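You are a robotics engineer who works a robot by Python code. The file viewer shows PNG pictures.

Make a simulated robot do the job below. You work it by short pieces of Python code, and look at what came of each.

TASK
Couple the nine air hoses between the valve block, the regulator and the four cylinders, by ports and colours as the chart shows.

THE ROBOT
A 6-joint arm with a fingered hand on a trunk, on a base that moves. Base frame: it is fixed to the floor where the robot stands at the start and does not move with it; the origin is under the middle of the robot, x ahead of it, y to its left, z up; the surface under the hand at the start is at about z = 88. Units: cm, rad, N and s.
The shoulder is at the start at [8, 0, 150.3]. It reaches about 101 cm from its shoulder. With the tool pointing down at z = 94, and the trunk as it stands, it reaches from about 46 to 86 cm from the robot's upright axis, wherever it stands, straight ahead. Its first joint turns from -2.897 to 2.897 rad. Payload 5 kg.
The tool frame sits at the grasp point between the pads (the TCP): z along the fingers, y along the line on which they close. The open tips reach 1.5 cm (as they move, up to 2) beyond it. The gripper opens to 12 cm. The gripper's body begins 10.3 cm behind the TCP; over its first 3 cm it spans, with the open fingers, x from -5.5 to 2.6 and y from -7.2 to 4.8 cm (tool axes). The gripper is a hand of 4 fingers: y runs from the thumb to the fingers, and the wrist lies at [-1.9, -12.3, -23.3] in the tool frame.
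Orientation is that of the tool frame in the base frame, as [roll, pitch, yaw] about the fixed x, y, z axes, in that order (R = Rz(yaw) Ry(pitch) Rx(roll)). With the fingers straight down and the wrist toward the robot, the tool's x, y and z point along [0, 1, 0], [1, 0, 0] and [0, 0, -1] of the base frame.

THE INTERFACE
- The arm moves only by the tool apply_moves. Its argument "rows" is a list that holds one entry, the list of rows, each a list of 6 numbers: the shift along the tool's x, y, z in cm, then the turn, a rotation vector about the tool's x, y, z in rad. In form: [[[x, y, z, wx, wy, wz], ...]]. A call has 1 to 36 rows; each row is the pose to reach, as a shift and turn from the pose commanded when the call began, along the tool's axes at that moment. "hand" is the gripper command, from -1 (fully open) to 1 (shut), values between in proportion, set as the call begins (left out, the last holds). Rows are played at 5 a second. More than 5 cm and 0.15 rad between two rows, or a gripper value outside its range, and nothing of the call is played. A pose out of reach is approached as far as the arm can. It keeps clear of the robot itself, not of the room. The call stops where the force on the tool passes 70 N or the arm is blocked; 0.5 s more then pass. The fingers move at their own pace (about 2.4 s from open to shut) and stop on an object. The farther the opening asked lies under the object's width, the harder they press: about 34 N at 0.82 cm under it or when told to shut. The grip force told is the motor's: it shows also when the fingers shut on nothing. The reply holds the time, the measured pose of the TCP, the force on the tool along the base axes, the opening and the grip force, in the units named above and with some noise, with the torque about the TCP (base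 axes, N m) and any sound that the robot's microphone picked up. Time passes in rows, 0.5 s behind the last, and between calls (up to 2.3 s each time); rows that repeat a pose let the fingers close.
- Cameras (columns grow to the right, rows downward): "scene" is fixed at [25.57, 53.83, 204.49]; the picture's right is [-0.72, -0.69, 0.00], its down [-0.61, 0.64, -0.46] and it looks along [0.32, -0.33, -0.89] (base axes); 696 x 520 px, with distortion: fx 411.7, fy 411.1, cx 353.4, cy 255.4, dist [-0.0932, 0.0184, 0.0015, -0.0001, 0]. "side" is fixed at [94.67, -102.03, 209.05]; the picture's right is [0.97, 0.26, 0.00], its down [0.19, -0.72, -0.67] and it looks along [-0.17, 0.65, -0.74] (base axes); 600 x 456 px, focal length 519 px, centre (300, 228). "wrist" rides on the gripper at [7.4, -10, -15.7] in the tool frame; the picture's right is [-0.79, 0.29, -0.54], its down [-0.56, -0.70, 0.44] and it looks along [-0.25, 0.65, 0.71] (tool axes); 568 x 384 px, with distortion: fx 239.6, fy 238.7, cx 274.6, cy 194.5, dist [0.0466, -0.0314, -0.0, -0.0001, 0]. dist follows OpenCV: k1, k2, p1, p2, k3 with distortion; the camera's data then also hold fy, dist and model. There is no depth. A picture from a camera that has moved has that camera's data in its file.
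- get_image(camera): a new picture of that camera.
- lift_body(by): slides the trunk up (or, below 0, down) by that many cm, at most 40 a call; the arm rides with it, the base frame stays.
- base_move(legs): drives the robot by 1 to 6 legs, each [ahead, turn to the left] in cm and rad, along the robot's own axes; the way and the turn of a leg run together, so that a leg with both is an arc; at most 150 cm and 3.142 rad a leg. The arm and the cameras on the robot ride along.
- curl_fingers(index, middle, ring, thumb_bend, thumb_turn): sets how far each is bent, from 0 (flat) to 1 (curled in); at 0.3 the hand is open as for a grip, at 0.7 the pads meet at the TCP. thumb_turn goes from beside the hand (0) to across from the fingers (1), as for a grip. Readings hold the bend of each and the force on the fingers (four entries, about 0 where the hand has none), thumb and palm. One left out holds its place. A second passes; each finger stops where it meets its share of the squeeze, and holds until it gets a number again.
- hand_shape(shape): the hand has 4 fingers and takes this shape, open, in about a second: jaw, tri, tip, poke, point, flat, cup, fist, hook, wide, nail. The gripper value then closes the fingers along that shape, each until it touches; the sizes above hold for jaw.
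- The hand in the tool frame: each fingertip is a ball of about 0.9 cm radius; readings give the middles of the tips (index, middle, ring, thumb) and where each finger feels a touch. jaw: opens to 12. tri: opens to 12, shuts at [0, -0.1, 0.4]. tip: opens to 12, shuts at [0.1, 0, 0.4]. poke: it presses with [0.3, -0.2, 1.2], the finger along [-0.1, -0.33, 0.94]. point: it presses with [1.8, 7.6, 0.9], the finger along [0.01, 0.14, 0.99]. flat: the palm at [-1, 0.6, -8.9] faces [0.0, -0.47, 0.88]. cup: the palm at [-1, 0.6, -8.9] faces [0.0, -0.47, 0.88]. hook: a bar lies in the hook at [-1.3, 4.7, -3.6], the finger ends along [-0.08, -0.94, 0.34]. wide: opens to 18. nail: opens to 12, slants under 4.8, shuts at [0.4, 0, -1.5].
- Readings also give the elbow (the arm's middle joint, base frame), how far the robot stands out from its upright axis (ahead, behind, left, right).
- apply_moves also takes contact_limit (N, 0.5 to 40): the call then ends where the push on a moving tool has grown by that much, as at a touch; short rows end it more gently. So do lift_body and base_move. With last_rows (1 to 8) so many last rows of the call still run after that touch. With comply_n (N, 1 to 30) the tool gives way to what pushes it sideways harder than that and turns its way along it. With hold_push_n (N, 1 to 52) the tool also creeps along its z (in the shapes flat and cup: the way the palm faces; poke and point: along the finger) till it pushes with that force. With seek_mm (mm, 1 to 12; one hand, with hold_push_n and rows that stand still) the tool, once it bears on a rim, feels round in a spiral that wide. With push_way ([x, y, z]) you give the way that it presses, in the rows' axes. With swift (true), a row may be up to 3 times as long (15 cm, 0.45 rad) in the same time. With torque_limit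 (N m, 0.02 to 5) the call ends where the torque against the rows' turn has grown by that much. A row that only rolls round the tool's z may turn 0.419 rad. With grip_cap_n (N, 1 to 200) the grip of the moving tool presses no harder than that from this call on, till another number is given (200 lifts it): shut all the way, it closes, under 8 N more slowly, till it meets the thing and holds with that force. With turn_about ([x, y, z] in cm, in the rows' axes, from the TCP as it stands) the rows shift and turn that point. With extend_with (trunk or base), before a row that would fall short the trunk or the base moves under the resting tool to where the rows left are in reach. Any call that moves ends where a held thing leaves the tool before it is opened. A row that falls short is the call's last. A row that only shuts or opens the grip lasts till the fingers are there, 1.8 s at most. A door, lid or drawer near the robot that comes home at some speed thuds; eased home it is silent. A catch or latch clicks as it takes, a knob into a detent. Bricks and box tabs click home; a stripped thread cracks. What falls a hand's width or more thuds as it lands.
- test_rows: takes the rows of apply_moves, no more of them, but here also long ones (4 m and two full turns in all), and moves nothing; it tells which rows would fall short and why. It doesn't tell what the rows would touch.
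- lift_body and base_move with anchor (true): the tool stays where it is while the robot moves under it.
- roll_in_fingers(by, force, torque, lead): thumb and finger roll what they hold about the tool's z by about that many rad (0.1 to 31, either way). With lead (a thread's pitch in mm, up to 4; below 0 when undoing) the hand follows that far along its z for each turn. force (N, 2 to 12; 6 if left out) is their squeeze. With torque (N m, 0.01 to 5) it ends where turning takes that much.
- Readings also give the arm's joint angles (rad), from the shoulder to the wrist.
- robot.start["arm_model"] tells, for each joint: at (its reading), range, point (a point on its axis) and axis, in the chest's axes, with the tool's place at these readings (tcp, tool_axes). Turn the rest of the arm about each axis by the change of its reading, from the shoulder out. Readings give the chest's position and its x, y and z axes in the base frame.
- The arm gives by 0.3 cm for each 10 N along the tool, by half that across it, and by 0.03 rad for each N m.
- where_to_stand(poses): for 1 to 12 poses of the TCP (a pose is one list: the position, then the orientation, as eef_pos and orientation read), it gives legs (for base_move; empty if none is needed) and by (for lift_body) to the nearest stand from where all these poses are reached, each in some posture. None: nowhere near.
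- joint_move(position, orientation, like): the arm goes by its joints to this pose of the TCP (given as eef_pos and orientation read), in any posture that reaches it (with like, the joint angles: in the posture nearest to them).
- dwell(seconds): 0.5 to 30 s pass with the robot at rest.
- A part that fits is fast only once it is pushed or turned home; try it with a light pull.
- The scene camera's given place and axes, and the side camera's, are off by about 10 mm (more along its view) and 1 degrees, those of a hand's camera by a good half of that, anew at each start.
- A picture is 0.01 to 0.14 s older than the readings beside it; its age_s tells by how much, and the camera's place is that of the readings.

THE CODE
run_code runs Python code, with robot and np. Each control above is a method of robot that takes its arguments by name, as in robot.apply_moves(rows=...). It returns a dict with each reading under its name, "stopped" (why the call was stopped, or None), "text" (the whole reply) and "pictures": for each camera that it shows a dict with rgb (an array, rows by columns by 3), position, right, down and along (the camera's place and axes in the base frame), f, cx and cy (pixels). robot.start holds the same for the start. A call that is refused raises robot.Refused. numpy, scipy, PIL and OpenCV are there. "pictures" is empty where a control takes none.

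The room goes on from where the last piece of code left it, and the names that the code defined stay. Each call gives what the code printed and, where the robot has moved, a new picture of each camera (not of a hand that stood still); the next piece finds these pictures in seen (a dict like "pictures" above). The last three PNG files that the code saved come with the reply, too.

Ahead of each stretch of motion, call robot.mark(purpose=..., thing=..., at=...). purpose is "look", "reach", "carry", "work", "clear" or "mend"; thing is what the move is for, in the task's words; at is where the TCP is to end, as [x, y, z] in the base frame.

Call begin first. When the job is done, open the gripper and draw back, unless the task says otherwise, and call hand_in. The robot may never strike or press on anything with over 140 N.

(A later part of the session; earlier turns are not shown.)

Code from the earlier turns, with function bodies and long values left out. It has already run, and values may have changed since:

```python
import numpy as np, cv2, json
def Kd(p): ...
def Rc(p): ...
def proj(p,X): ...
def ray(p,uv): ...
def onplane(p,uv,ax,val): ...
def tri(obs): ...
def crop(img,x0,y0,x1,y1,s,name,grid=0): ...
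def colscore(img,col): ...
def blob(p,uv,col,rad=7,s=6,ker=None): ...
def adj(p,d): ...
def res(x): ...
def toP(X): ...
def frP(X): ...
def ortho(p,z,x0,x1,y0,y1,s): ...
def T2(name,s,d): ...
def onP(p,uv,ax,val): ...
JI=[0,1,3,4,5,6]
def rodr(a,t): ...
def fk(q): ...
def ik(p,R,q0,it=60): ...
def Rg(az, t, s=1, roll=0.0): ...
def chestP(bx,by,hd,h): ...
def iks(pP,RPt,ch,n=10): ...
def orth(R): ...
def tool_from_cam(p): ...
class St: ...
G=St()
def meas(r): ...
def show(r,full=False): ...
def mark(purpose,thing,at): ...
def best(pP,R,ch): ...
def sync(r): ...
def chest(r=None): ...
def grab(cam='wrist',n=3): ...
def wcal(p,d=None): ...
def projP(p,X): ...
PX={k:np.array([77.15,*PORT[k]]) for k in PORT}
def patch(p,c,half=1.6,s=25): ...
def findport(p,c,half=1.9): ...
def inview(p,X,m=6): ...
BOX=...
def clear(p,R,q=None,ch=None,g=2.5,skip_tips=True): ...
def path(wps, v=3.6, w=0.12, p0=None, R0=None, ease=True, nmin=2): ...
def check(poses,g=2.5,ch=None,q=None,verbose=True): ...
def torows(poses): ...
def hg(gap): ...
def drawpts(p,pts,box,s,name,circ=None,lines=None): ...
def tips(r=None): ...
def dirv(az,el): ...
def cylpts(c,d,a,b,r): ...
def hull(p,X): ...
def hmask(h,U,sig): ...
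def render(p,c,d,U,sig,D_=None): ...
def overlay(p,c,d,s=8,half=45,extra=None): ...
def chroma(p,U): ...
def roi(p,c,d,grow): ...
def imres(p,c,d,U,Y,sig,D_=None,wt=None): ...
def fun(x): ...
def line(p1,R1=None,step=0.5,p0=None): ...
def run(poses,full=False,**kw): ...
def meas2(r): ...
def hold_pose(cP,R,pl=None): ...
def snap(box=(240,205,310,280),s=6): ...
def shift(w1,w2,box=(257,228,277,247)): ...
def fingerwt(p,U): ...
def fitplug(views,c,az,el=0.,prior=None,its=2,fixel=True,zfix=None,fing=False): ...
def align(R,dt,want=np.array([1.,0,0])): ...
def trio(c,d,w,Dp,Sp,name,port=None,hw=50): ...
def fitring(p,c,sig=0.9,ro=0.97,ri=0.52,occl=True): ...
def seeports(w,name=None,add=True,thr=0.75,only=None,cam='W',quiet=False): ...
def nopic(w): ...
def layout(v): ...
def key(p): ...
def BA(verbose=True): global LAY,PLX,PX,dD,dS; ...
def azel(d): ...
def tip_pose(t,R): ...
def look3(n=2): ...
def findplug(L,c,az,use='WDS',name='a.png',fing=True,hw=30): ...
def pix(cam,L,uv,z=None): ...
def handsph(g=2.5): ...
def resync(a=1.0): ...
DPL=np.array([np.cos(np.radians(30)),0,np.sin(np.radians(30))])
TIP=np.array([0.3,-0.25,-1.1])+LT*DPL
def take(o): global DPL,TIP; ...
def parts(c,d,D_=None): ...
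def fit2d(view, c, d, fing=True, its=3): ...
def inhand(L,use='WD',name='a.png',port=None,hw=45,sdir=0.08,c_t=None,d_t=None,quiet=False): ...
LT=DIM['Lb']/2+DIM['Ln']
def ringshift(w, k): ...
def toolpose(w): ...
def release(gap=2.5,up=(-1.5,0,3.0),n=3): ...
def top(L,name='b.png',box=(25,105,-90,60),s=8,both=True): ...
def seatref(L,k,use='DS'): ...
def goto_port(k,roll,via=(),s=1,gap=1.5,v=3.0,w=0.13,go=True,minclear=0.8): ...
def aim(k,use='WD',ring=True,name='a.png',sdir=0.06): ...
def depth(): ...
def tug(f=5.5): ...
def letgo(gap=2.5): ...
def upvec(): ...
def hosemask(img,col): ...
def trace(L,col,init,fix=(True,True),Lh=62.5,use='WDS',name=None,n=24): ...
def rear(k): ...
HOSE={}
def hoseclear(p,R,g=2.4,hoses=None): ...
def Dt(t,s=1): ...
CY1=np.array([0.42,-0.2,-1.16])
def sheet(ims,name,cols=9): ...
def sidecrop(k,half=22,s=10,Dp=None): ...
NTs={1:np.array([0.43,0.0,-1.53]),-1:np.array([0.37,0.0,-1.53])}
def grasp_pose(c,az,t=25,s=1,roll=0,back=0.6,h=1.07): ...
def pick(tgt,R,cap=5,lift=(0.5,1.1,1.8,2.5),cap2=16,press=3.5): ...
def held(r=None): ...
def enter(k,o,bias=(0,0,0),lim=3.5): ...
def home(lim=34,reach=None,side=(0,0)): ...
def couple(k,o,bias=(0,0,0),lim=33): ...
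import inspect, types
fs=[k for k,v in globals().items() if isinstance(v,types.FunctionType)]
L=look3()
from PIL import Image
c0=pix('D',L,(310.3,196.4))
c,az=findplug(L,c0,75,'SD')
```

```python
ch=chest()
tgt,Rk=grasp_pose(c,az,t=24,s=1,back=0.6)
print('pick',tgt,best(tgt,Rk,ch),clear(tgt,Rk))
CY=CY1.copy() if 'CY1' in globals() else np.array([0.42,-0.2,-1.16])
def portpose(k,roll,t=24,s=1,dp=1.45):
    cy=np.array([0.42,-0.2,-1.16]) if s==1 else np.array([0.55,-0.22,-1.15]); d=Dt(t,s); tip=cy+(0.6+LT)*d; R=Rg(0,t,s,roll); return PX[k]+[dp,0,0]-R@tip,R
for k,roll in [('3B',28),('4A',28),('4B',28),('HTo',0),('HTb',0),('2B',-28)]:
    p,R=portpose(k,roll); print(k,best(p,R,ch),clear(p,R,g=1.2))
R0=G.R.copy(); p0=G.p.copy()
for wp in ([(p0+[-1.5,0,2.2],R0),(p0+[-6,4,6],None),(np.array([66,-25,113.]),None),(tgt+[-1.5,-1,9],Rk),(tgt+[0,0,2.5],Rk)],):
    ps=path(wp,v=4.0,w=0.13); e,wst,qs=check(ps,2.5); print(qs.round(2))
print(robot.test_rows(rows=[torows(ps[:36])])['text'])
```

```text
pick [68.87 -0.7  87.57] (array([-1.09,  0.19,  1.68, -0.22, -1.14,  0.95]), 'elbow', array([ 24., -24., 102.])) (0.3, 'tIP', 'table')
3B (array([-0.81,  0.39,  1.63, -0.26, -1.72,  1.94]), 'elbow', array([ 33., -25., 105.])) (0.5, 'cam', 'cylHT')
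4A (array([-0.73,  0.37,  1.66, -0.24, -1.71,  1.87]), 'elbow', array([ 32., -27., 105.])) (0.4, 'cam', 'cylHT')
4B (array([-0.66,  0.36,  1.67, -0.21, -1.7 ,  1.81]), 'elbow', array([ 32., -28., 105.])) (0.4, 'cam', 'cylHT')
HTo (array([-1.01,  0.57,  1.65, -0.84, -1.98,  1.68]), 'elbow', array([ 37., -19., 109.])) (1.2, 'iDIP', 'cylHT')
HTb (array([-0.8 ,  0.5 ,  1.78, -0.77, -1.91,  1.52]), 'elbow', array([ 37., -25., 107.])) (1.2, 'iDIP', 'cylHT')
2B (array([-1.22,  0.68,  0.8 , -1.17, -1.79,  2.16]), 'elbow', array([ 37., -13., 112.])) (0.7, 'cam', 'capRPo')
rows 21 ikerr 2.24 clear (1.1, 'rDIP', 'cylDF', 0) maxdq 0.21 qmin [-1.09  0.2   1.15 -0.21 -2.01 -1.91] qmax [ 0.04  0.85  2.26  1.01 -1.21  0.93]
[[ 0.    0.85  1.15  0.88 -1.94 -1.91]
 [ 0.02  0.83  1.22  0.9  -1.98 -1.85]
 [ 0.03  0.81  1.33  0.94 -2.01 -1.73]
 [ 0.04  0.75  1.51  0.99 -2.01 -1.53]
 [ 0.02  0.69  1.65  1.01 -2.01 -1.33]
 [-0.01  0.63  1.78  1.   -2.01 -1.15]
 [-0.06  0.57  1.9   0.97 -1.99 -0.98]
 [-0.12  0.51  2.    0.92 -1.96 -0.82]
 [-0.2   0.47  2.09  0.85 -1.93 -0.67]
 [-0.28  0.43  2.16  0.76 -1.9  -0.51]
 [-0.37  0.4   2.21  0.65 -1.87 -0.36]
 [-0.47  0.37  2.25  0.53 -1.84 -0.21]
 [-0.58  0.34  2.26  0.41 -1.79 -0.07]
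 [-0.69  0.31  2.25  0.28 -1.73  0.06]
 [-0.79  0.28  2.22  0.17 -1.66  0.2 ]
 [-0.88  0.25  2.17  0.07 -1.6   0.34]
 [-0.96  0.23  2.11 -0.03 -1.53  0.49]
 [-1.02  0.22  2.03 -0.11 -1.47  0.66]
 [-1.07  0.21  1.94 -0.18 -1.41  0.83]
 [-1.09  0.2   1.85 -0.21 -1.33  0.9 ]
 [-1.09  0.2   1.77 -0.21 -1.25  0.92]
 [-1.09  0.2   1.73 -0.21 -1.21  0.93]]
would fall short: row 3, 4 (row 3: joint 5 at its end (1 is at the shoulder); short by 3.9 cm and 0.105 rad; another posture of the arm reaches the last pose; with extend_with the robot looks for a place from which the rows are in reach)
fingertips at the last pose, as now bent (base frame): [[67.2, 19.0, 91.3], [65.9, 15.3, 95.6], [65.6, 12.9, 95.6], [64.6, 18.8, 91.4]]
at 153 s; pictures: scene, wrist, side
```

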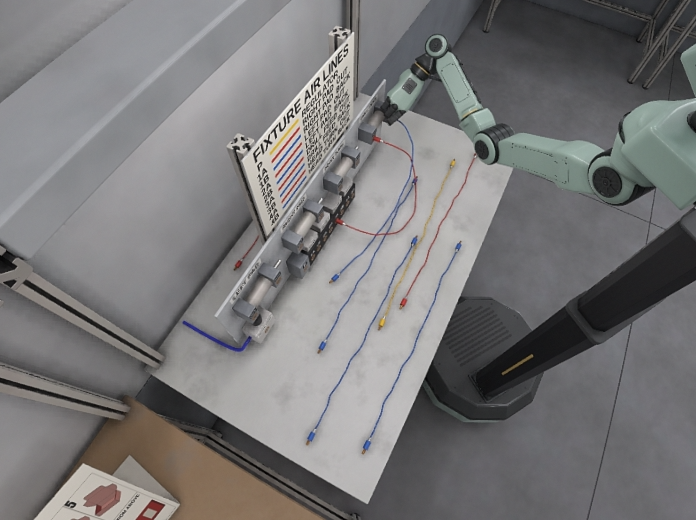

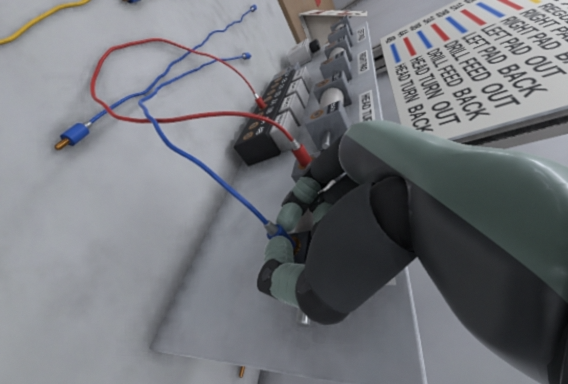

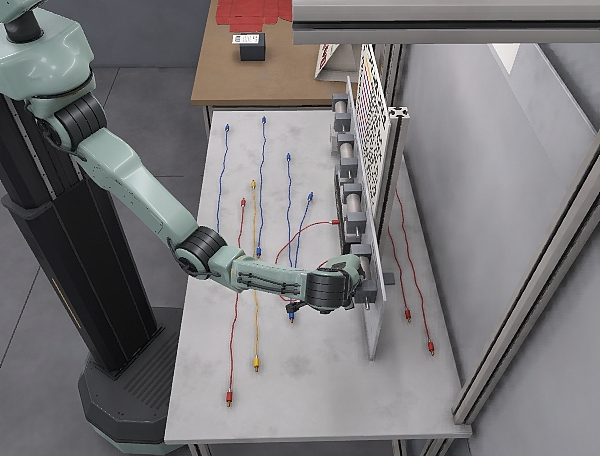

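```python
for t in (22,24,26,28):
    print(t,[(roll,clear(*portpose('3B',roll,t),g=1.2)) for roll in (20,24,28,32)])
tgt,Rk=grasp_pose(c,az,t=26,s=1,back=0.6)
Yax=np.array([0,1.,0]); Zax=np.array([0,0,1.])
Ra=rodr(Yax,-0.06)@R0; Rb=rodr(Zax,-0.15)@rodr(Yax,-0.28)@R0
wp=[(p0+[-0.3,0,2.0],Ra),(p0+[-3,3,5.5],Rb),(np.array([69,-25,112.]),None),(tgt+[-0.8,-2,9],Rk),(tgt+[0,0,2.5],Rk)]
ps=path(wp,v=4.0,w=0.13); e,wst,qs=check(ps,2.5); print(qs[:10].round(2))
print(Ra[:,2],Rb[:,2])
print(robot.test_rows(rows=[torows(ps[:36])])['text'])
for p,R in ps[::2]: print(p.round(1),hoseclear(p,R)[0],clear(p,R))
```

```text
22 [(20, (0.7, 'iDIP', 'valve')), (24, (0.6, 'cam', 'capHTo')), (28, (0.1, 'cam', 'cylHT')), (32, (0.1, 'cam', 'cylHT'))]
24 [(20, (0.7, 'iDIP', 'valve')), (24, (0.7, 'iDIP', 'valve')), (28, (0.5, 'cam', 'cylHT')), (32, (0.5, 'cam', 'cylHT'))]
26 [(20, (0.8, 'iDIP', 'valve')), (24, (0.8, 'iDIP', 'valve')), (28, (0.8, 'iDIP', 'valve')), (32, (0.8, 'iDIP', 'valve'))]
28 [(20, (0.8, 'iDIP', 'valve')), (24, (0.8, 'iDIP', 'valve')), (28, (0.8, 'iDIP', 'valve')), (32, (0.8, 'iDIP', 'valve'))]
rows 22 ikerr 0.01 clear (1.2, 'rDIP', 'cylDF', 0) maxdq 0.22 qmin [-1.08  0.19  1.15 -0.19 -1.96 -1.91] qmax [ 0.05  0.85  2.24  0.99 -1.18  0.93]
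[[ 0.    0.85  1.15  0.88 -1.94 -1.91]
 [ 0.02  0.83  1.23  0.91 -1.96 -1.87]
 [ 0.04  0.77  1.38  0.95 -1.95 -1.81]
 [ 0.05  0.67  1.6   0.99 -1.9  -1.73]
 [ 0.04  0.59  1.75  0.99 -1.85 -1.64]
 [ 0.    0.54  1.84  0.96 -1.82 -1.48]
 [-0.05  0.5   1.92  0.91 -1.8  -1.31]
 [-0.11  0.45  2.01  0.85 -1.77 -1.14]
 [-0.18  0.41  2.08  0.78 -1.75 -0.97]
 [-0.27  0.38  2.15  0.69 -1.72 -0.8 ]]
[ 0.44  0.05 -0.9 ] [ 0.62 -0.04 -0.78]
every row is in reach
fingertips at the last pose, as now bent (base frame): [[67.2, 19.1, 91.3], [65.9, 15.2, 95.5], [65.6, 12.8, 95.4], [64.6, 18.8, 91.4]]
[ 75.6 -52.8 107.8] (5.8, '3A', 'iPIP', [73.0, -42.0, 107.0]) (1.2, 'rDIP', 'cylDF')
[ 73.4 -51.  111.6] (6.5, '3A', 'iDIP', [73.0, -42.0, 107.0]) (4.4, 'iDIP', 'cylDF')
[ 71.7 -46.6 112. ] (5.7, '3A', 'itip', [72.0, -42.0, 107.0]) (5.5, 'iDIP', 'cylDF')
[ 70.5 -39.9 112. ] (5.4, '3A', 'tIP', [69.0, -43.0, 106.0]) (6.0, 'iDIP', 'cylHT')
[ 69.6 -32.4 112. ] (9.2, '3A', 'tIP', [70.0, -43.0, 106.0]) (6.1, 'iDIP', 'cylHT')
[ 69.  -25.5 112. ] (15.8, '3A', 'tIP', [70.0, -43.0, 107.0]) (6.0, 'iDIP', 'cylHT')
[ 68.7 -19.2 110.8] (17.8, '3A', 'ttip', [69.0, -17.0, 93.0]) (5.2, 'iDIP', 'capHTo')
[ 68.4 -12.9 107.4] (14.9, '3A', 'ttip', [70.0, -17.0, 93.0]) (3.9, 'iPIP', 'cylRP')
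[ 68.2  -7.2 102.7] (12.4, '3A', 'rDIP', [71.0, -16.0, 94.0]) (3.1, 'iPIP', 'capRPb')
[68.1 -3.1 97.3] (8.8, '3A', 'rPIP', [71.0, -16.0, 94.0]) (3.6, 'iPIP', 'valves')
[68.7 -0.9 91.4] (6.9, '3A', 'edge1', [71.0, -16.0, 94.0]) (2.4, 'iPIP', 'valve')
at 153 s; pictures: scene, wrist, side
```

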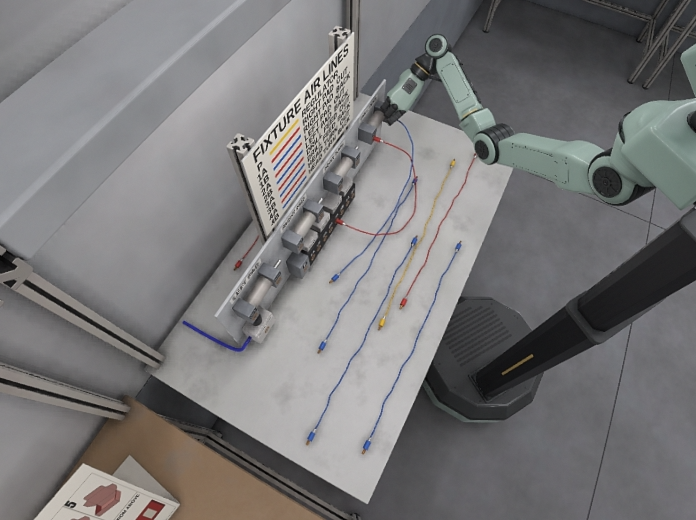

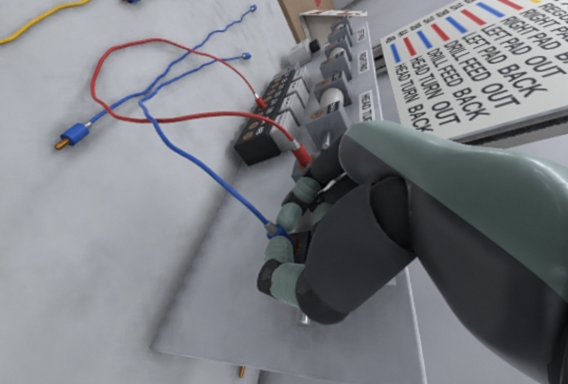

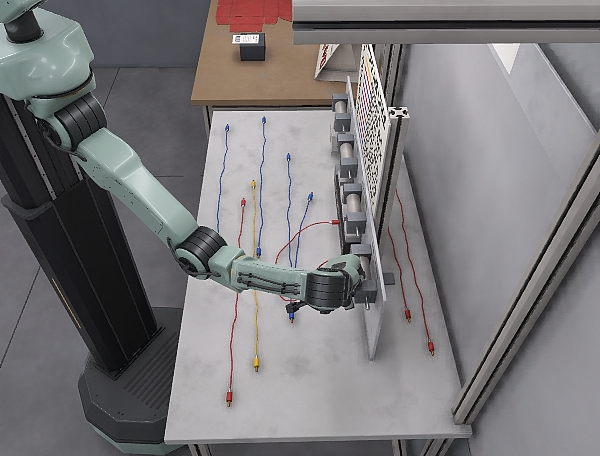

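```python
THING='blue hose (DRILL FEED BACK to 3B)'
r=letgo(2.4)
p0=G.p.copy()
wp=[(p0+[-0.3,0,2.0],Ra),(p0+[-3,3,5.5],Rb),(np.array([69,-25,112.]),None),(tgt+[-0.8,-2,9],Rk),(tgt+[0,0,2.2],Rk)]
ps=path(wp,v=4.0,w=0.13); e,wst,qs=check(ps,2.5)
if e<0.3 and r['finger_gap']>1.6:
    r=run(ps[:4]) if False else None
    mark('reach',THING,tgt); r=run(ps)
    L=look3(); c2,az2=findplug(L,c,az,'WS')
    w_,a=snap((225,170,325,290),5)
    sheet([a,sidecrop('DFb')],'tmp.png')
```

```text
t 154.0 stop None P [ 76.29 -52.61 106.37] dp [ 0.36  0.2  -0.09] dR [ 0.   -0.01  0.01] F [ 0.3 -0.7  0.1] gap 0.99 gf 0.1 q [0.007, 0.85, 0.0, 1.136, 0.881, -1.936, -1.909]
   > joints allow a turn about the tool's z of: [3.665, -0.175]
rows 22 ikerr 0.01 clear (1.1, 'mDIP', 'capDFb', 0) maxdq 0.23 qmin [-1.07  0.19  1.14 -0.19 -1.95 -1.91] qmax [ 0.04  0.85  2.23  0.98 -1.17  0.93]
at 154 s; pictures: scene, wrist, side
```

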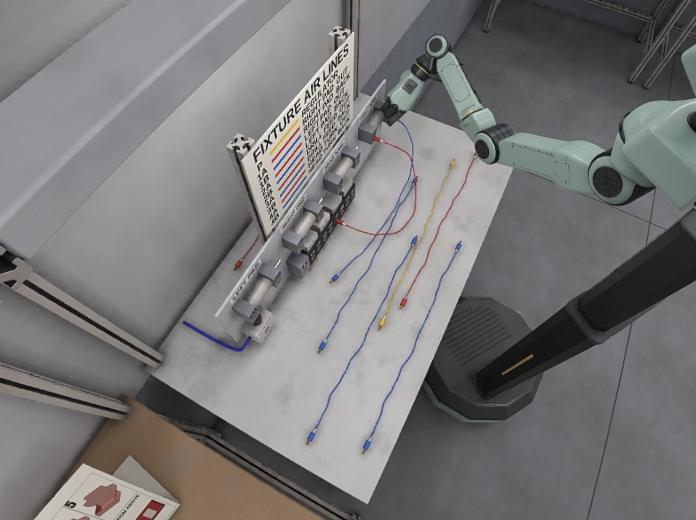

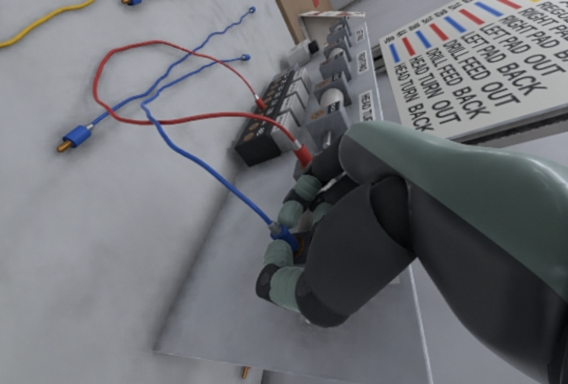

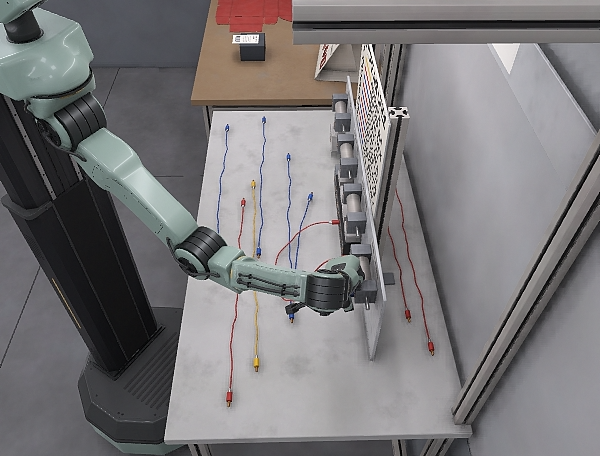

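```python
r=robot.get_image(camera='wrist'); print(r.get('finger_gap'),r.get('fingertips'))
mark('reach',THING,tgt); r=run(ps,hand=hg(2.4))
L=look3(); c2,az2=findplug(L,c,az,'WS')
w_,a=snap((225,170,325,290),5)
sheet([a,sidecrop('DFb')],'tmp.png')
```

```text
None None
t 159.0 stop None P [68.87 -0.48 89.53] dp [-0.01  0.17 -0.25] dR [ 0.   -0.01  0.01] F [-0.4  0.5 -0.1] gap 2.5 gf 0.1 q [-1.073, 0.178, 0.0, 1.726, -0.182, -1.14, 0.927]
   > joints allow a turn about the tool's z of: [1.92, -3.491]
W [68.94 -0.31] 74.3 | S [69.01 -0.33] 74.5 | all [68.95 -0.31] 74.4
at 159 s; pictures: scene, wrist, side, a.png, tmp.png
```

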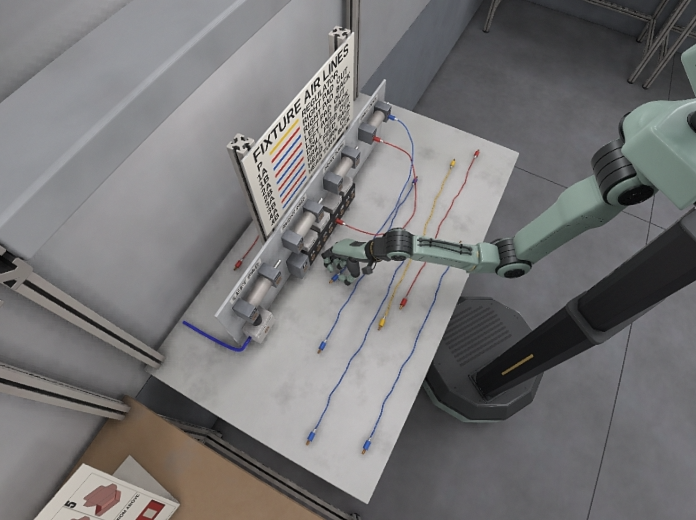

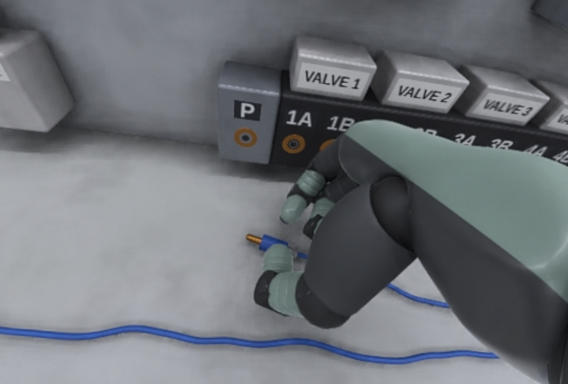

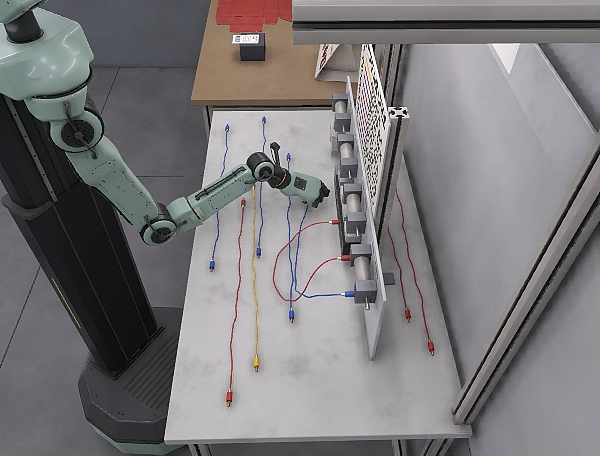

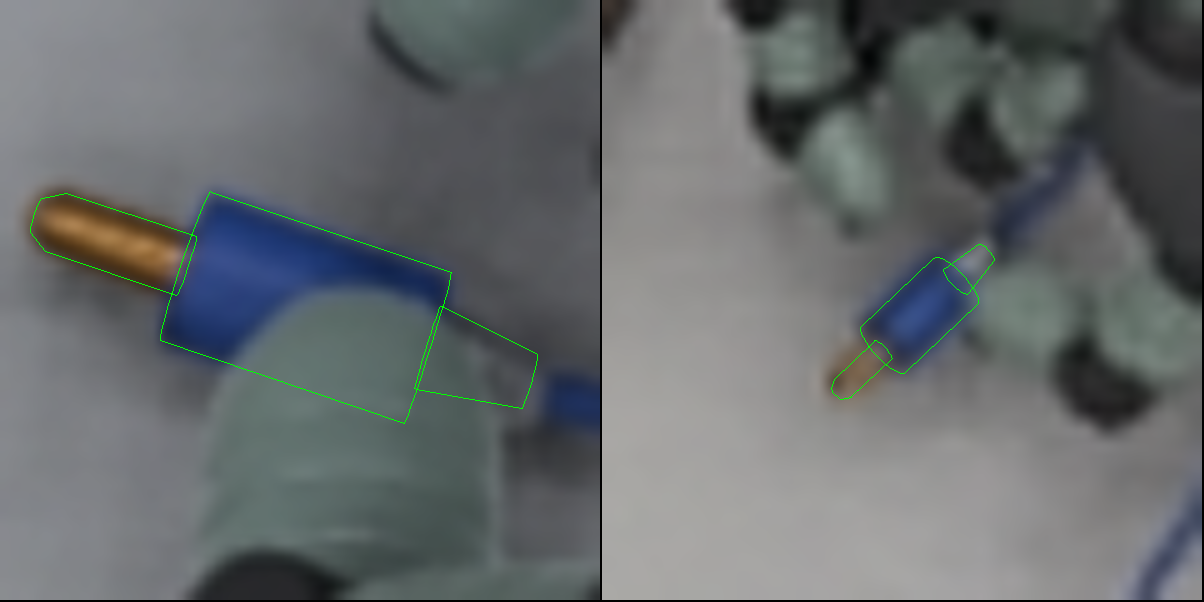

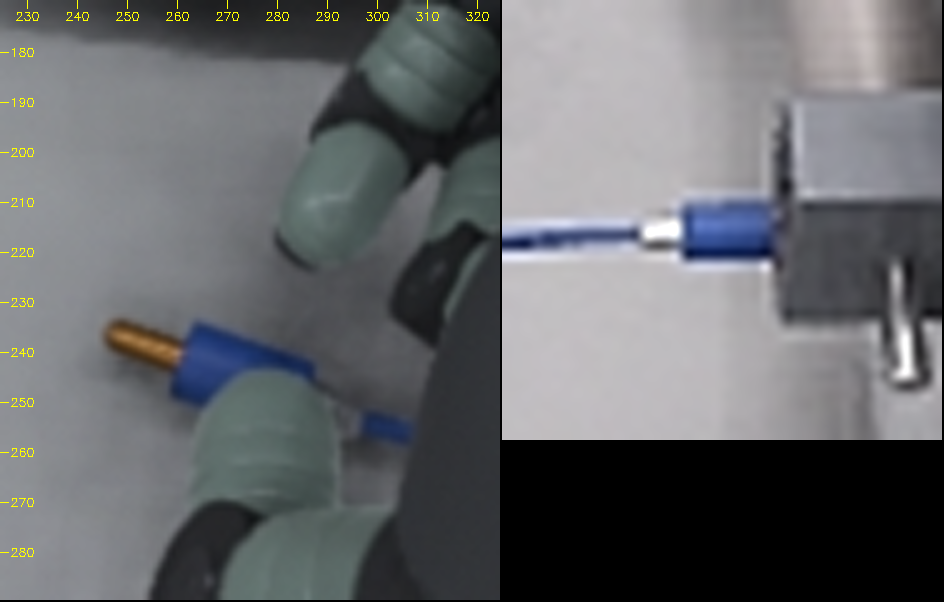

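```python
CY=np.array([0.42,-0.2,-1.16])
tgt,Rk=grasp_pose(c2,az2,t=26,s=1,back=0.55)
r=pick(tgt,Rk)
L=look3(); o=inhand(L,'WS','a.png',None,c_t=CY+0.6*Dt(26,1),d_t=Dt(26,1)); take(o)
```

```text
t 160.2 stop None P [68.87 -0.37 87.54] dp [-0.    0.19 -0.29] dR [ 0.01 -0.01  0.01] F [ 1.5 -0.8  0.8] gap 2.5 gf 0.1 q [-1.068, 0.171, 0.0, 1.676, -0.168, -1.08, 0.911]
   > joints allow a turn about the tool's z of: [2.269, -3.491]
t 161.6 stop None P [68.86 -0.35 87.52] dp [0. 0. 0.] dR [0. 0. 0.] F [0.4 0.9 4.2] gap 2.43 gf 0.0 q [-1.066, 0.171, 0.0, 1.674, -0.168, -1.079, 0.913]
   > mean force: [-0.78, -0.2, 4.2]
   > touch: [-, -, -, [-0.31, -2.44, -0.73]]
   > joints allow a turn about the tool's z of: [2.269, -3.491]
   tips [70.87 -1.22 89.1  66.61 -0.29 89.19]
t 164.0 stop None P [68.76 -0.49 87.44] dp [0. 0. 0.] dR [0. 0. 0.] F [-0.9 -0.6  2.8] gap 0.88 gf 5.4 q [-1.068, 0.169, 0.0, 1.672, -0.169, -1.077, 0.915]
   > mean force: [-0.29, 0.05, 3.37]
   > touch: [[0.45, 0.38, -1.44], -, -, [0.09, -1.33, -1.23]]
   > joints allow a turn about the tool's z of: [2.269, -3.491]
t 165.2 stop None P [68.83 -0.42 89.67] dp [ 0.07  0.06 -0.27] dR [ 0.   -0.01  0.01] F [ 0.3 -0.4  0.3] gap 0.7 gf 7.4 q [-1.068, 0.18, 0.0, 1.73, -0.164, -1.141, 0.902]
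   > touch: [[0.43, 0.39, -1.32], -, -, [0.16, -0.93, -1.42]]
   > joints allow a turn about the tool's z of: [1.745, -3.491]
   finger forces [5.4, 0.0, 0.1, 0.0, 5.3, 0.1] tips [0.53, 1.17, -1.53] [0.28, -1.58, -1.68]
WS az,el [78.8 -2.1] tip [69.1   2.11 90.81] tool c [ 0.61 -0.22 -1.02] res 0.9 
TIP [ 2.75 -0.38  0.14] DPL [ 0.88 -0.07  0.47] t 28.4
at 165 s; pictures: scene, wrist, side, a.png
```

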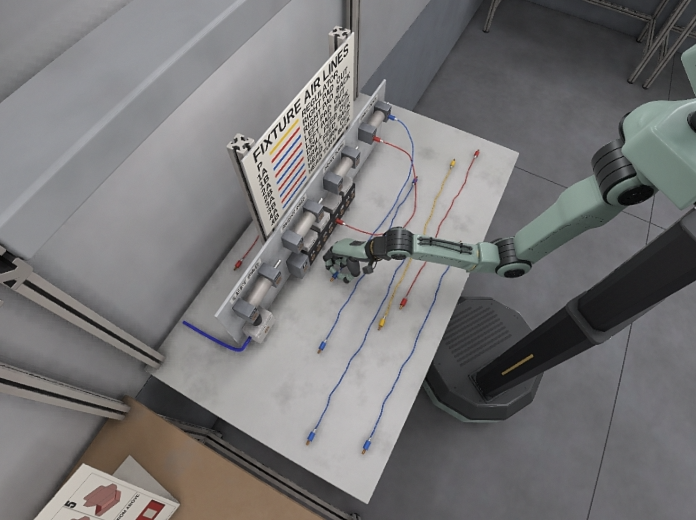

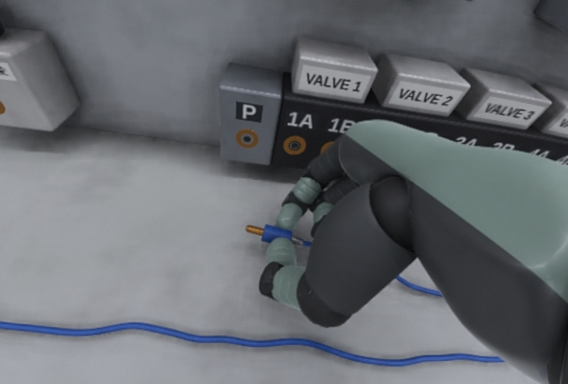

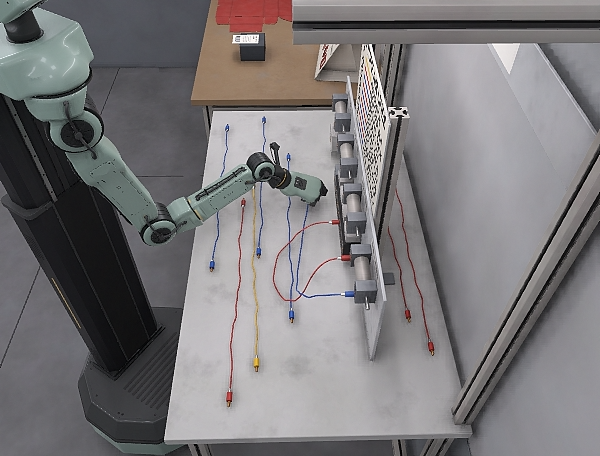

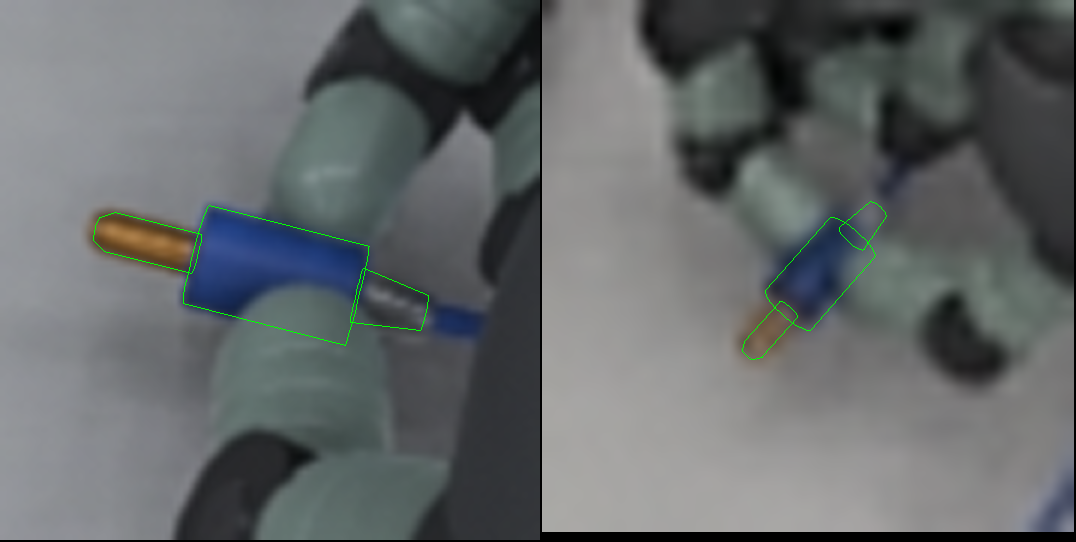

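```python
via=[(G.p+[-1.0,-2.0,4.5],None),(np.array([66.0,-12.5,98.0]),None)]
r=goto_port('3B',28,via=via,s=1,gap=1.5,go=False)
port=PX['3B']; t_=np.degrees(np.arctan2(DPL[2],abs(DPL[0]))); Rin=align(Rg(0,t_,1,28),DPL)
ps=path(list(via)+[(tip_pose(port-[4.5,0,-0.3],Rin),Rin),(tip_pose(port-[1.5,0,0],Rin),Rin)],v=3,w=0.13)
for p,R in ps[::2]: print(p.round(1),hoseclear(p,R,1.2)[0],clear(p,R,g=1.2),(p+R@TIP).round(1))
```

```text
rows 15 ikerr 0.01 clear (2.9, 'iPIP', 'valve', 0) maxdq 0.11 qmin [-1.1   0.17  1.72 -0.36 -1.78  0.9 ] qmax [-0.84  0.32  2.05 -0.16 -1.14  2.05]
final clearance (0.2, 'tIP', 'valve')
rows 1 ikerr 0.0 clear (-0.5, 'tIP', 'valve', 0) maxdq 0.13 qmin [-0.84  0.32  1.59 -0.31 -1.74  2.05] qmax [-0.82  0.4   1.72 -0.3  -1.69  2.05]
NOT MOVED
[68.7 -0.6 90.5] (6.6, '3A', 'edge1', [70.0, -17.0, 94.0]) (2.8, 'iPIP', 'valve') [69.1  1.9 91.6]
[67.9 -2.1 93.9] (7.1, '3A', 'rPIP', [71.0, -16.0, 94.0]) (4.0, 'iPIP', 'valve') [68.8  0.2 95.1]
[67.  -5.3 96.1] (6.0, '3A', 'rPIP', [69.0, -17.0, 93.0]) (5.8, 'iPIP', 'valve') [68.5 -3.3 97.4]
[66.2 -9.7 97.6] (5.3, '3A', 'iDIP', [70.0, -17.0, 93.0]) (7.8, 'iPIP', 'valve') [68.1 -8.2 99. ]
[ 66.1 -13.6  97.8] (4.4, '3A', 'iDIP', [69.0, -17.0, 93.0]) (8.9, 'iDIP', 'valve') [ 68.3 -12.7  99.1]
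[ 67.5 -17.6  95.1] (2.5, '3A', 'itip', [67.0, -18.0, 93.0]) (6.4, 'iDIP', 'table') [ 69.9 -17.3  96.4]
[ 70.1 -19.6  92.7] (1.4, '3A', 'tIP', [70.0, -17.0, 94.0]) (3.8, 'iDIP', 'table') [ 72.6 -20.   93.8]
[ 73.1 -19.6  92.4] (1.0, '3A', 'tIP', [73.0, -16.0, 94.0]) (3.2, 'tIP', 'valve') [ 75.6 -20.   93.5]
at 165 s; pictures: none, as the robot has not moved
```

```python
r=goto_port('3B',28,via=via,s=1,gap=1.5)
L,o=aim('3B')
```

```text
rows 15 ikerr 0.01 clear (2.9, 'iPIP', 'valve', 0) maxdq 0.11 qmin [-1.1   0.17  1.72 -0.36 -1.78  0.9 ] qmax [-0.84  0.32  2.05 -0.16 -1.14  2.05]
final clearance (0.2, 'tIP', 'valve')
rows 1 ikerr 0.0 clear (-0.5, 'tIP', 'valve', 0) maxdq 0.13 qmin [-0.84  0.32  1.59 -0.31 -1.74  2.05] qmax [-0.82  0.4   1.72 -0.3  -1.69  2.05]
t 168.6 stop None P [ 73.1  -19.74  92.42] dp [ 0.01 -0.09  0.04] dR [-0.  0.  0.] F [0.3 0.1 0.2] gap 0.51 gf 7.6 q [-0.841, 0.321, 0.0, 1.717, -0.312, -1.742, 2.047]
   > touch: [[0.53, 0.38, -1.33], -, -, [0.27, -0.88, -1.31]]
   > joints allow a turn about the tool's z of: [0.698, -4.712]
ring 3B shift [0.06 0.   0.01] [33.41  0.85  1.  ]
W az,el [-1.9  0.1] tip [ 75.92 -20.25  93.64] tool c [ 0.83 -0.24 -0.93] res 0.6 ('tip-port', array([-1.18, -0.24,  0.11]))
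WD az,el [-2.  -0.6] tip [ 75.92 -20.25  93.62] tool c [ 0.83 -0.25 -0.94] res 0.6 ('tip-port', array([-1.18, -0.24,  0.09]))
at 169 s; pictures: scene, wrist, side, a.png
```

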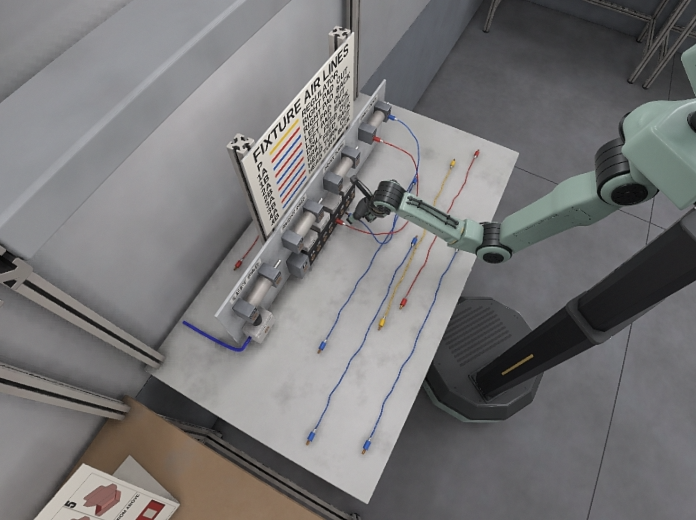

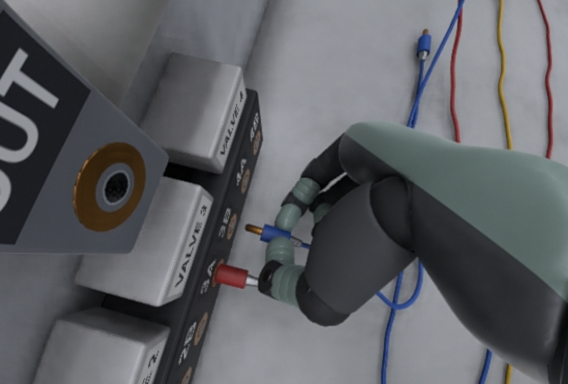

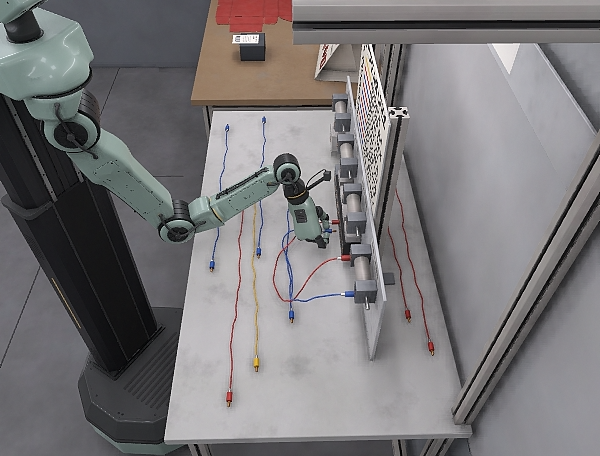

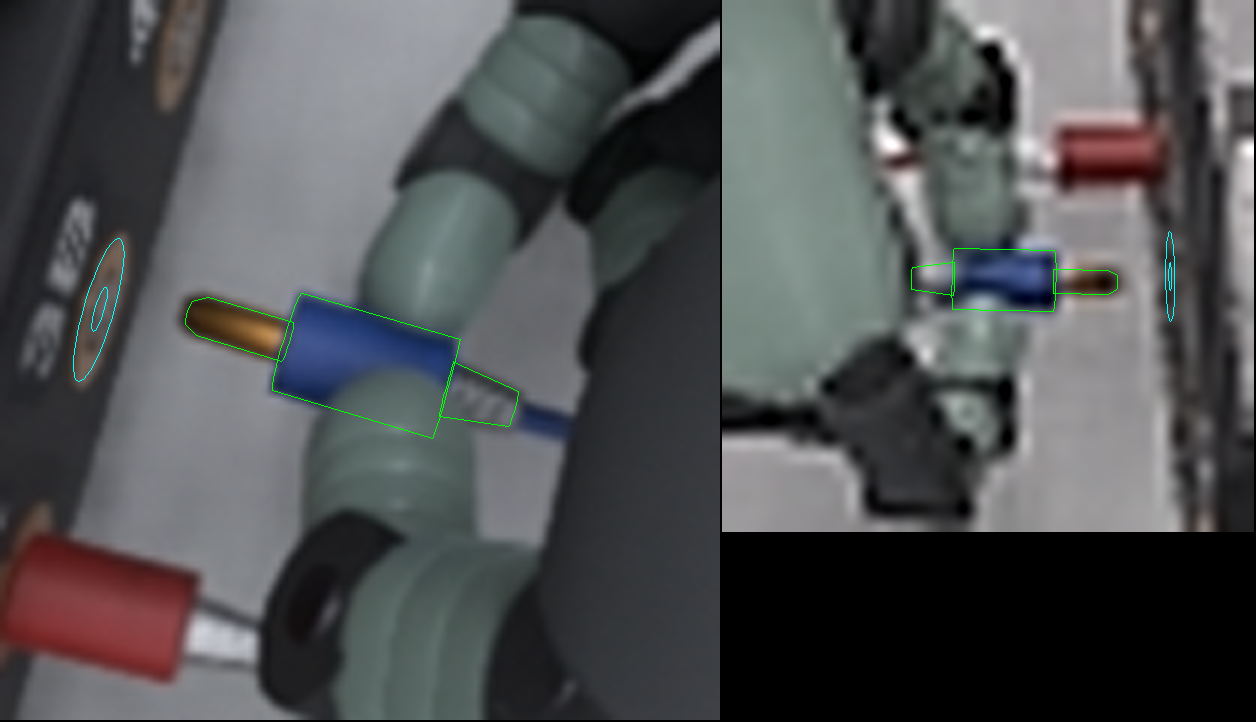

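```python
ok=couple('3B',o)
```

```text
TIP [ 2.98 -0.31  0.2 ] DPL [ 0.88 -0.03  0.47] t 27.9
t 171.9 stop stopped in row 11: the force on the tool changed by as much as was asked; the commanded pose now lies on the row's line, as far along as the tool got P [ 74.72 -19.49  92.2 ] dp [ 0.    0.17 -0.14] dR [ 0.01  0.   -0.  ] F [-1.5 -0.8 -0.6] gap 0.47 gf 18.0 q [-0.831, 0.347, 0.0, 1.672, -0.297, -1.702, 2.019]
   > touch: [[0.7, 0.48, -1.06], -, -, [0.57, -0.92, -1.14]]
   > joints allow a turn about the tool's z of: [1.047, -4.712]
   > stopped in row 11: the force on the tool changed by as much as was asked; the commanded pose now lies on the row's line, as far along as the tool got
   finger forces [15.3, 0.0, 0.0, 0.0, 14.3, 0.1]
   depth 0.44
   depth 0.44
t 174.8 stop None P [ 76.19 -19.5   92.36] dp [-1.11  0.15  0.02] dR [ 0.    0.   -0.01] F [-26.    1.7   3.6] gap 0.48 gf 34.3 q [-0.82, 0.391, 0.0, 1.602, -0.293, -1.679, 2.018]
   > touch: [[0.36, 0.54, -0.88], -, -, [0.23, -0.84, -1.1]]
   > joints allow a turn about the tool's z of: [1.222, -4.712]
   > heard: snap
   depth 1.91
   finger forces [32.0, 0.0, 0.0, 0.0, 35.0, 0.0]
SNAP True
t 175.8 stop None P [ 76.03 -19.6   92.35] dp [0.28 0.05 0.01] dR [ 0.  0. -0.] F [3.2 0.7 1.3] gap 0.38 gf 33.9 q [-0.824, 0.375, 0.0, 1.632, -0.295, -1.686, 2.016]
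   > touch: [[0.37, 0.48, -0.97], -, -, [0.34, -0.75, -1.08]]
   > joints allow a turn about the tool's z of: [1.222, -4.712]
   depth 1.75
pull 3.2
at 176 s; pictures: scene, wrist, side, tmp.png
```

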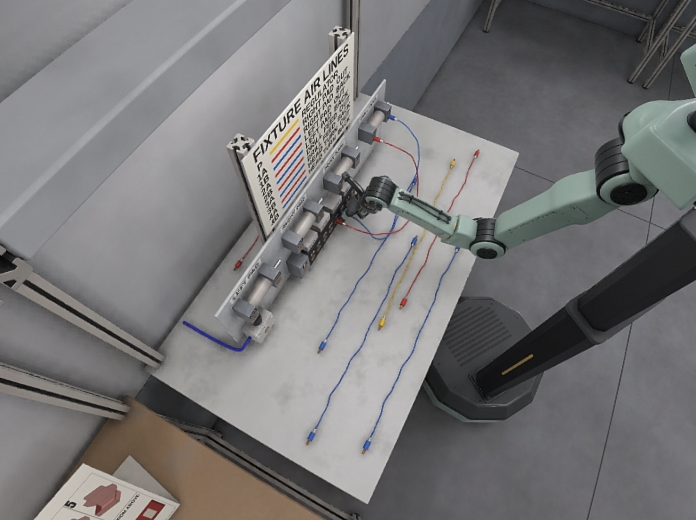

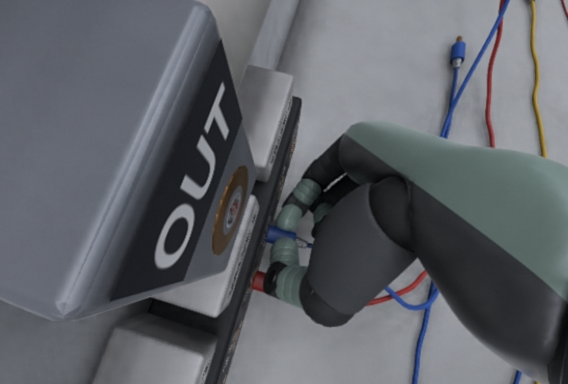

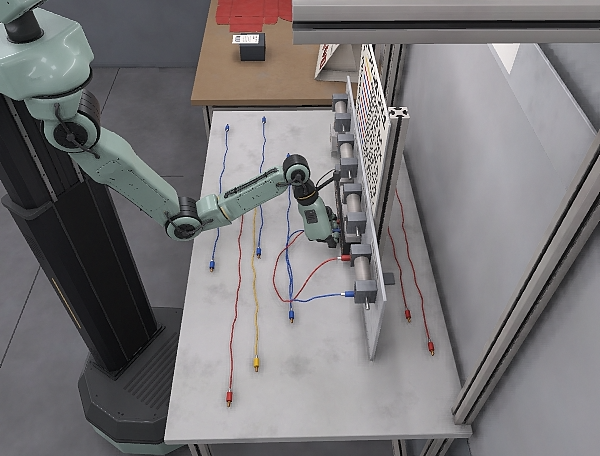

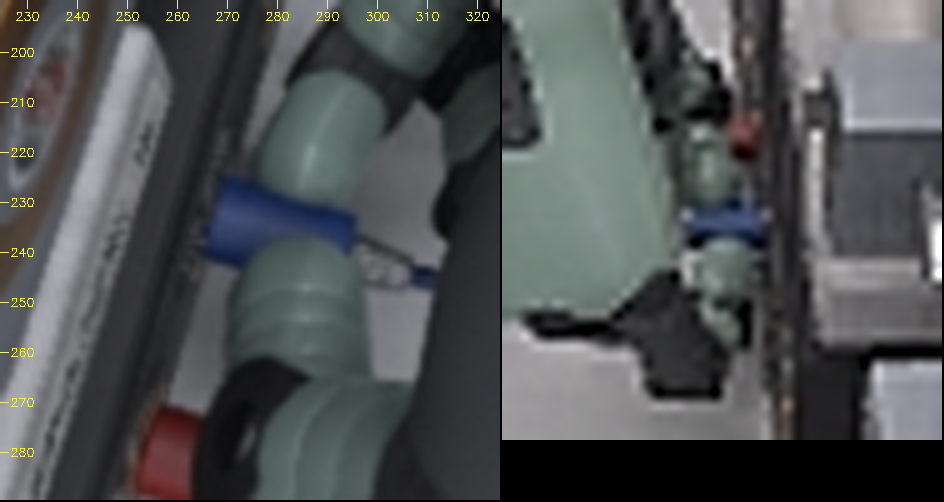

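```python
L=look3(); top(L,'b.png',box=(25,105,-90,60),s=8)
ch=chest(); print(ch[0])
PL={'R2b':((46.7,-69.6),-90),'R2a':((46.9,-2.9),90),'B3b':((52.5,-23.9),-90),'B4b':((38.9,-28.7),-90),'B3a':((52.7,42.8),90),'B4a':((38.8,37.9),90),'B2a':((61.9,20.1),90),'Yb':((52.9,-60.7),-90)}
for h in (141.4,148,155):
    chh=(np.r_[ch[0][:2],h],ch[1]); print('h',h)
    for k,(cc,a_) in PL.items():
        p,R=grasp_pose(np.array(cc),a_,26,1); print('  ',k,best(p,R,chh))
    for k,roll in [('4A',28),('4B',28),('HTo',0),('HTb',0)]:
        p,R=portpose(k,roll,26); p2,_=portpose(k,roll,26,dp=-4); print('  ',k,best(p,R,chh),best(p2,R,chh))
```

```text
[  7.64 -24.91 141.31]
h 141.4
   R2b None
   R2a (array([-1.2 , -0.31,  2.18, -0.06, -1.1 ,  0.77]), 'elbow', array([  7., -34., 101.]))
   B3b None
   B4b None
   B3a (array([-1.75,  0.81,  0.62, -0.58, -0.86,  1.57]), 'elbow', array([ 27.,   0., 116.]))
   B4a (array([-1.94,  0.48,  1.23, -0.58, -1.19,  1.58]), 'elbow', array([ 19.,  -8., 107.]))
   B2a (array([-1.4 ,  0.34,  1.44, -0.23, -1.04,  1.  ]), 'elbow', array([ 26., -17., 104.]))
   Yb None
   4A (array([-0.74,  0.35,  1.67, -0.25, -1.68,  1.89]), 'elbow', array([ 32., -27., 105.])) (array([-0.75,  0.23,  1.85, -0.26, -1.75,  1.89]), 'elbow', array([ 27., -27., 103.]))
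   4B (array([-0.66,  0.34,  1.69, -0.22, -1.67,  1.83]), 'elbow', array([ 32., -28., 104.])) (array([-0.67,  0.22,  1.87, -0.23, -1.73,  1.82]), 'elbow', array([ 27., -28., 102.]))
   HTo (array([-1.01,  0.55,  1.67, -0.84, -1.95,  1.71]), 'elbow', array([ 37., -19., 109.])) None
   HTb (array([-0.81,  0.48,  1.8 , -0.77, -1.88,  1.54]), 'elbow', array([ 36., -25., 107.])) (array([-0.83,  0.37,  1.98, -0.8 , -1.95,  1.5 ]), 'elbow', array([ 32., -25., 105.]))
h 148
   R2b (array([-0.03,  0.38,  1.19, -0.71, -1.9 ,  2.62]), 'elbow', array([ 30., -39., 112.]))
   R2a (array([-1.2 , -0.33,  2.  , -0.07, -0.9 ,  0.79]), 'elbow', array([  7., -35., 108.]))
   B3b None
   B4b None
   B3a None
   B4a (array([-1.94,  0.49,  1.01, -0.64, -1.02,  1.72]), 'elbow', array([ 19.,  -7., 114.]))
   B2a (array([-1.4 ,  0.34,  1.25, -0.26, -0.86,  1.06]), 'elbow', array([ 26., -17., 111.]))
   Yb (array([-0.23,  0.43,  1.11, -0.63, -2.  ,  2.8 ]), 'elbow', array([ 33., -37., 113.]))
   4A (array([-0.74,  0.31,  1.53, -0.25, -1.51,  1.94]), 'elbow', array([ 30., -27., 110.])) (array([-0.75,  0.18,  1.72, -0.25, -1.57,  1.94]), 'elbow', array([ 25., -28., 109.]))
   4B (array([-0.66,  0.3 ,  1.55, -0.22, -1.5 ,  1.87]), 'elbow', array([ 30., -28., 110.])) (array([-0.67,  0.17,  1.73, -0.22, -1.55,  1.87]), 'elbow', array([ 25., -28., 109.]))
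   HTo (array([-1.01,  0.48,  1.58, -0.8 , -1.84,  1.83]), 'elbow', array([ 35., -20., 114.])) (array([-1.06,  0.37,  1.76, -0.83, -1.92,  1.8 ]), 'elbow', array([ 31., -21., 111.]))
   HTb (array([-0.81,  0.4 ,  1.71, -0.74, -1.76,  1.66]), 'elbow', array([ 33., -25., 112.])) (array([-0.83,  0.28,  1.89, -0.76, -1.82,  1.63]), 'elbow', array([ 29., -26., 110.]))
h 155
   R2b (array([-0.03,  0.44,  0.89, -0.67, -1.71,  2.78]), 'elbow', array([ 32., -40., 120.]))
   R2a (array([-1.2 , -0.31,  1.77, -0.09, -0.7 ,  0.81]), 'elbow', array([  7., -34., 115.]))
   B3b None
   B4b None
   B3a None
   B4a (array([-1.94,  0.59,  0.62, -0.79, -0.8 ,  1.96]), 'elbow', array([ 20.,  -4., 123.]))
   B2a (array([-1.4 ,  0.39,  0.97, -0.34, -0.63,  1.16]), 'elbow', array([ 27., -16., 119.]))
   Yb (array([-0.23,  0.5 ,  0.78, -0.58, -1.79,  2.96]), 'elbow', array([ 36., -37., 121.]))
   4A (array([-0.74,  0.3 ,  1.34, -0.25, -1.32,  1.99]), 'elbow', array([ 30., -27., 117.])) (array([-0.75,  0.16,  1.54, -0.26, -1.37,  1.99]), 'elbow', array([ 24., -28., 115.]))
   4B (array([-0.66,  0.29,  1.36, -0.23, -1.3 ,  1.91]), 'elbow', array([ 30., -28., 117.])) (array([-0.67,  0.15,  1.55, -0.23, -1.36,  1.91]), 'elbow', array([ 24., -29., 115.]))
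   HTo (array([-1.01,  0.43,  1.45, -0.77, -1.72,  1.96]), 'elbow', array([ 33., -21., 120.])) (array([-1.06,  0.31,  1.63, -0.79, -1.79,  1.94]), 'elbow', array([ 29., -22., 117.]))
   HTb (array([-0.81,  0.34,  1.58, -0.73, -1.62,  1.79]), 'elbow', array([ 31., -26., 118.])) (array([-0.83,  0.22,  1.77, -0.74, -1.68,  1.77]), 'elbow', array([ 27., -26., 116.]))
at 176 s; pictures: b.png
```

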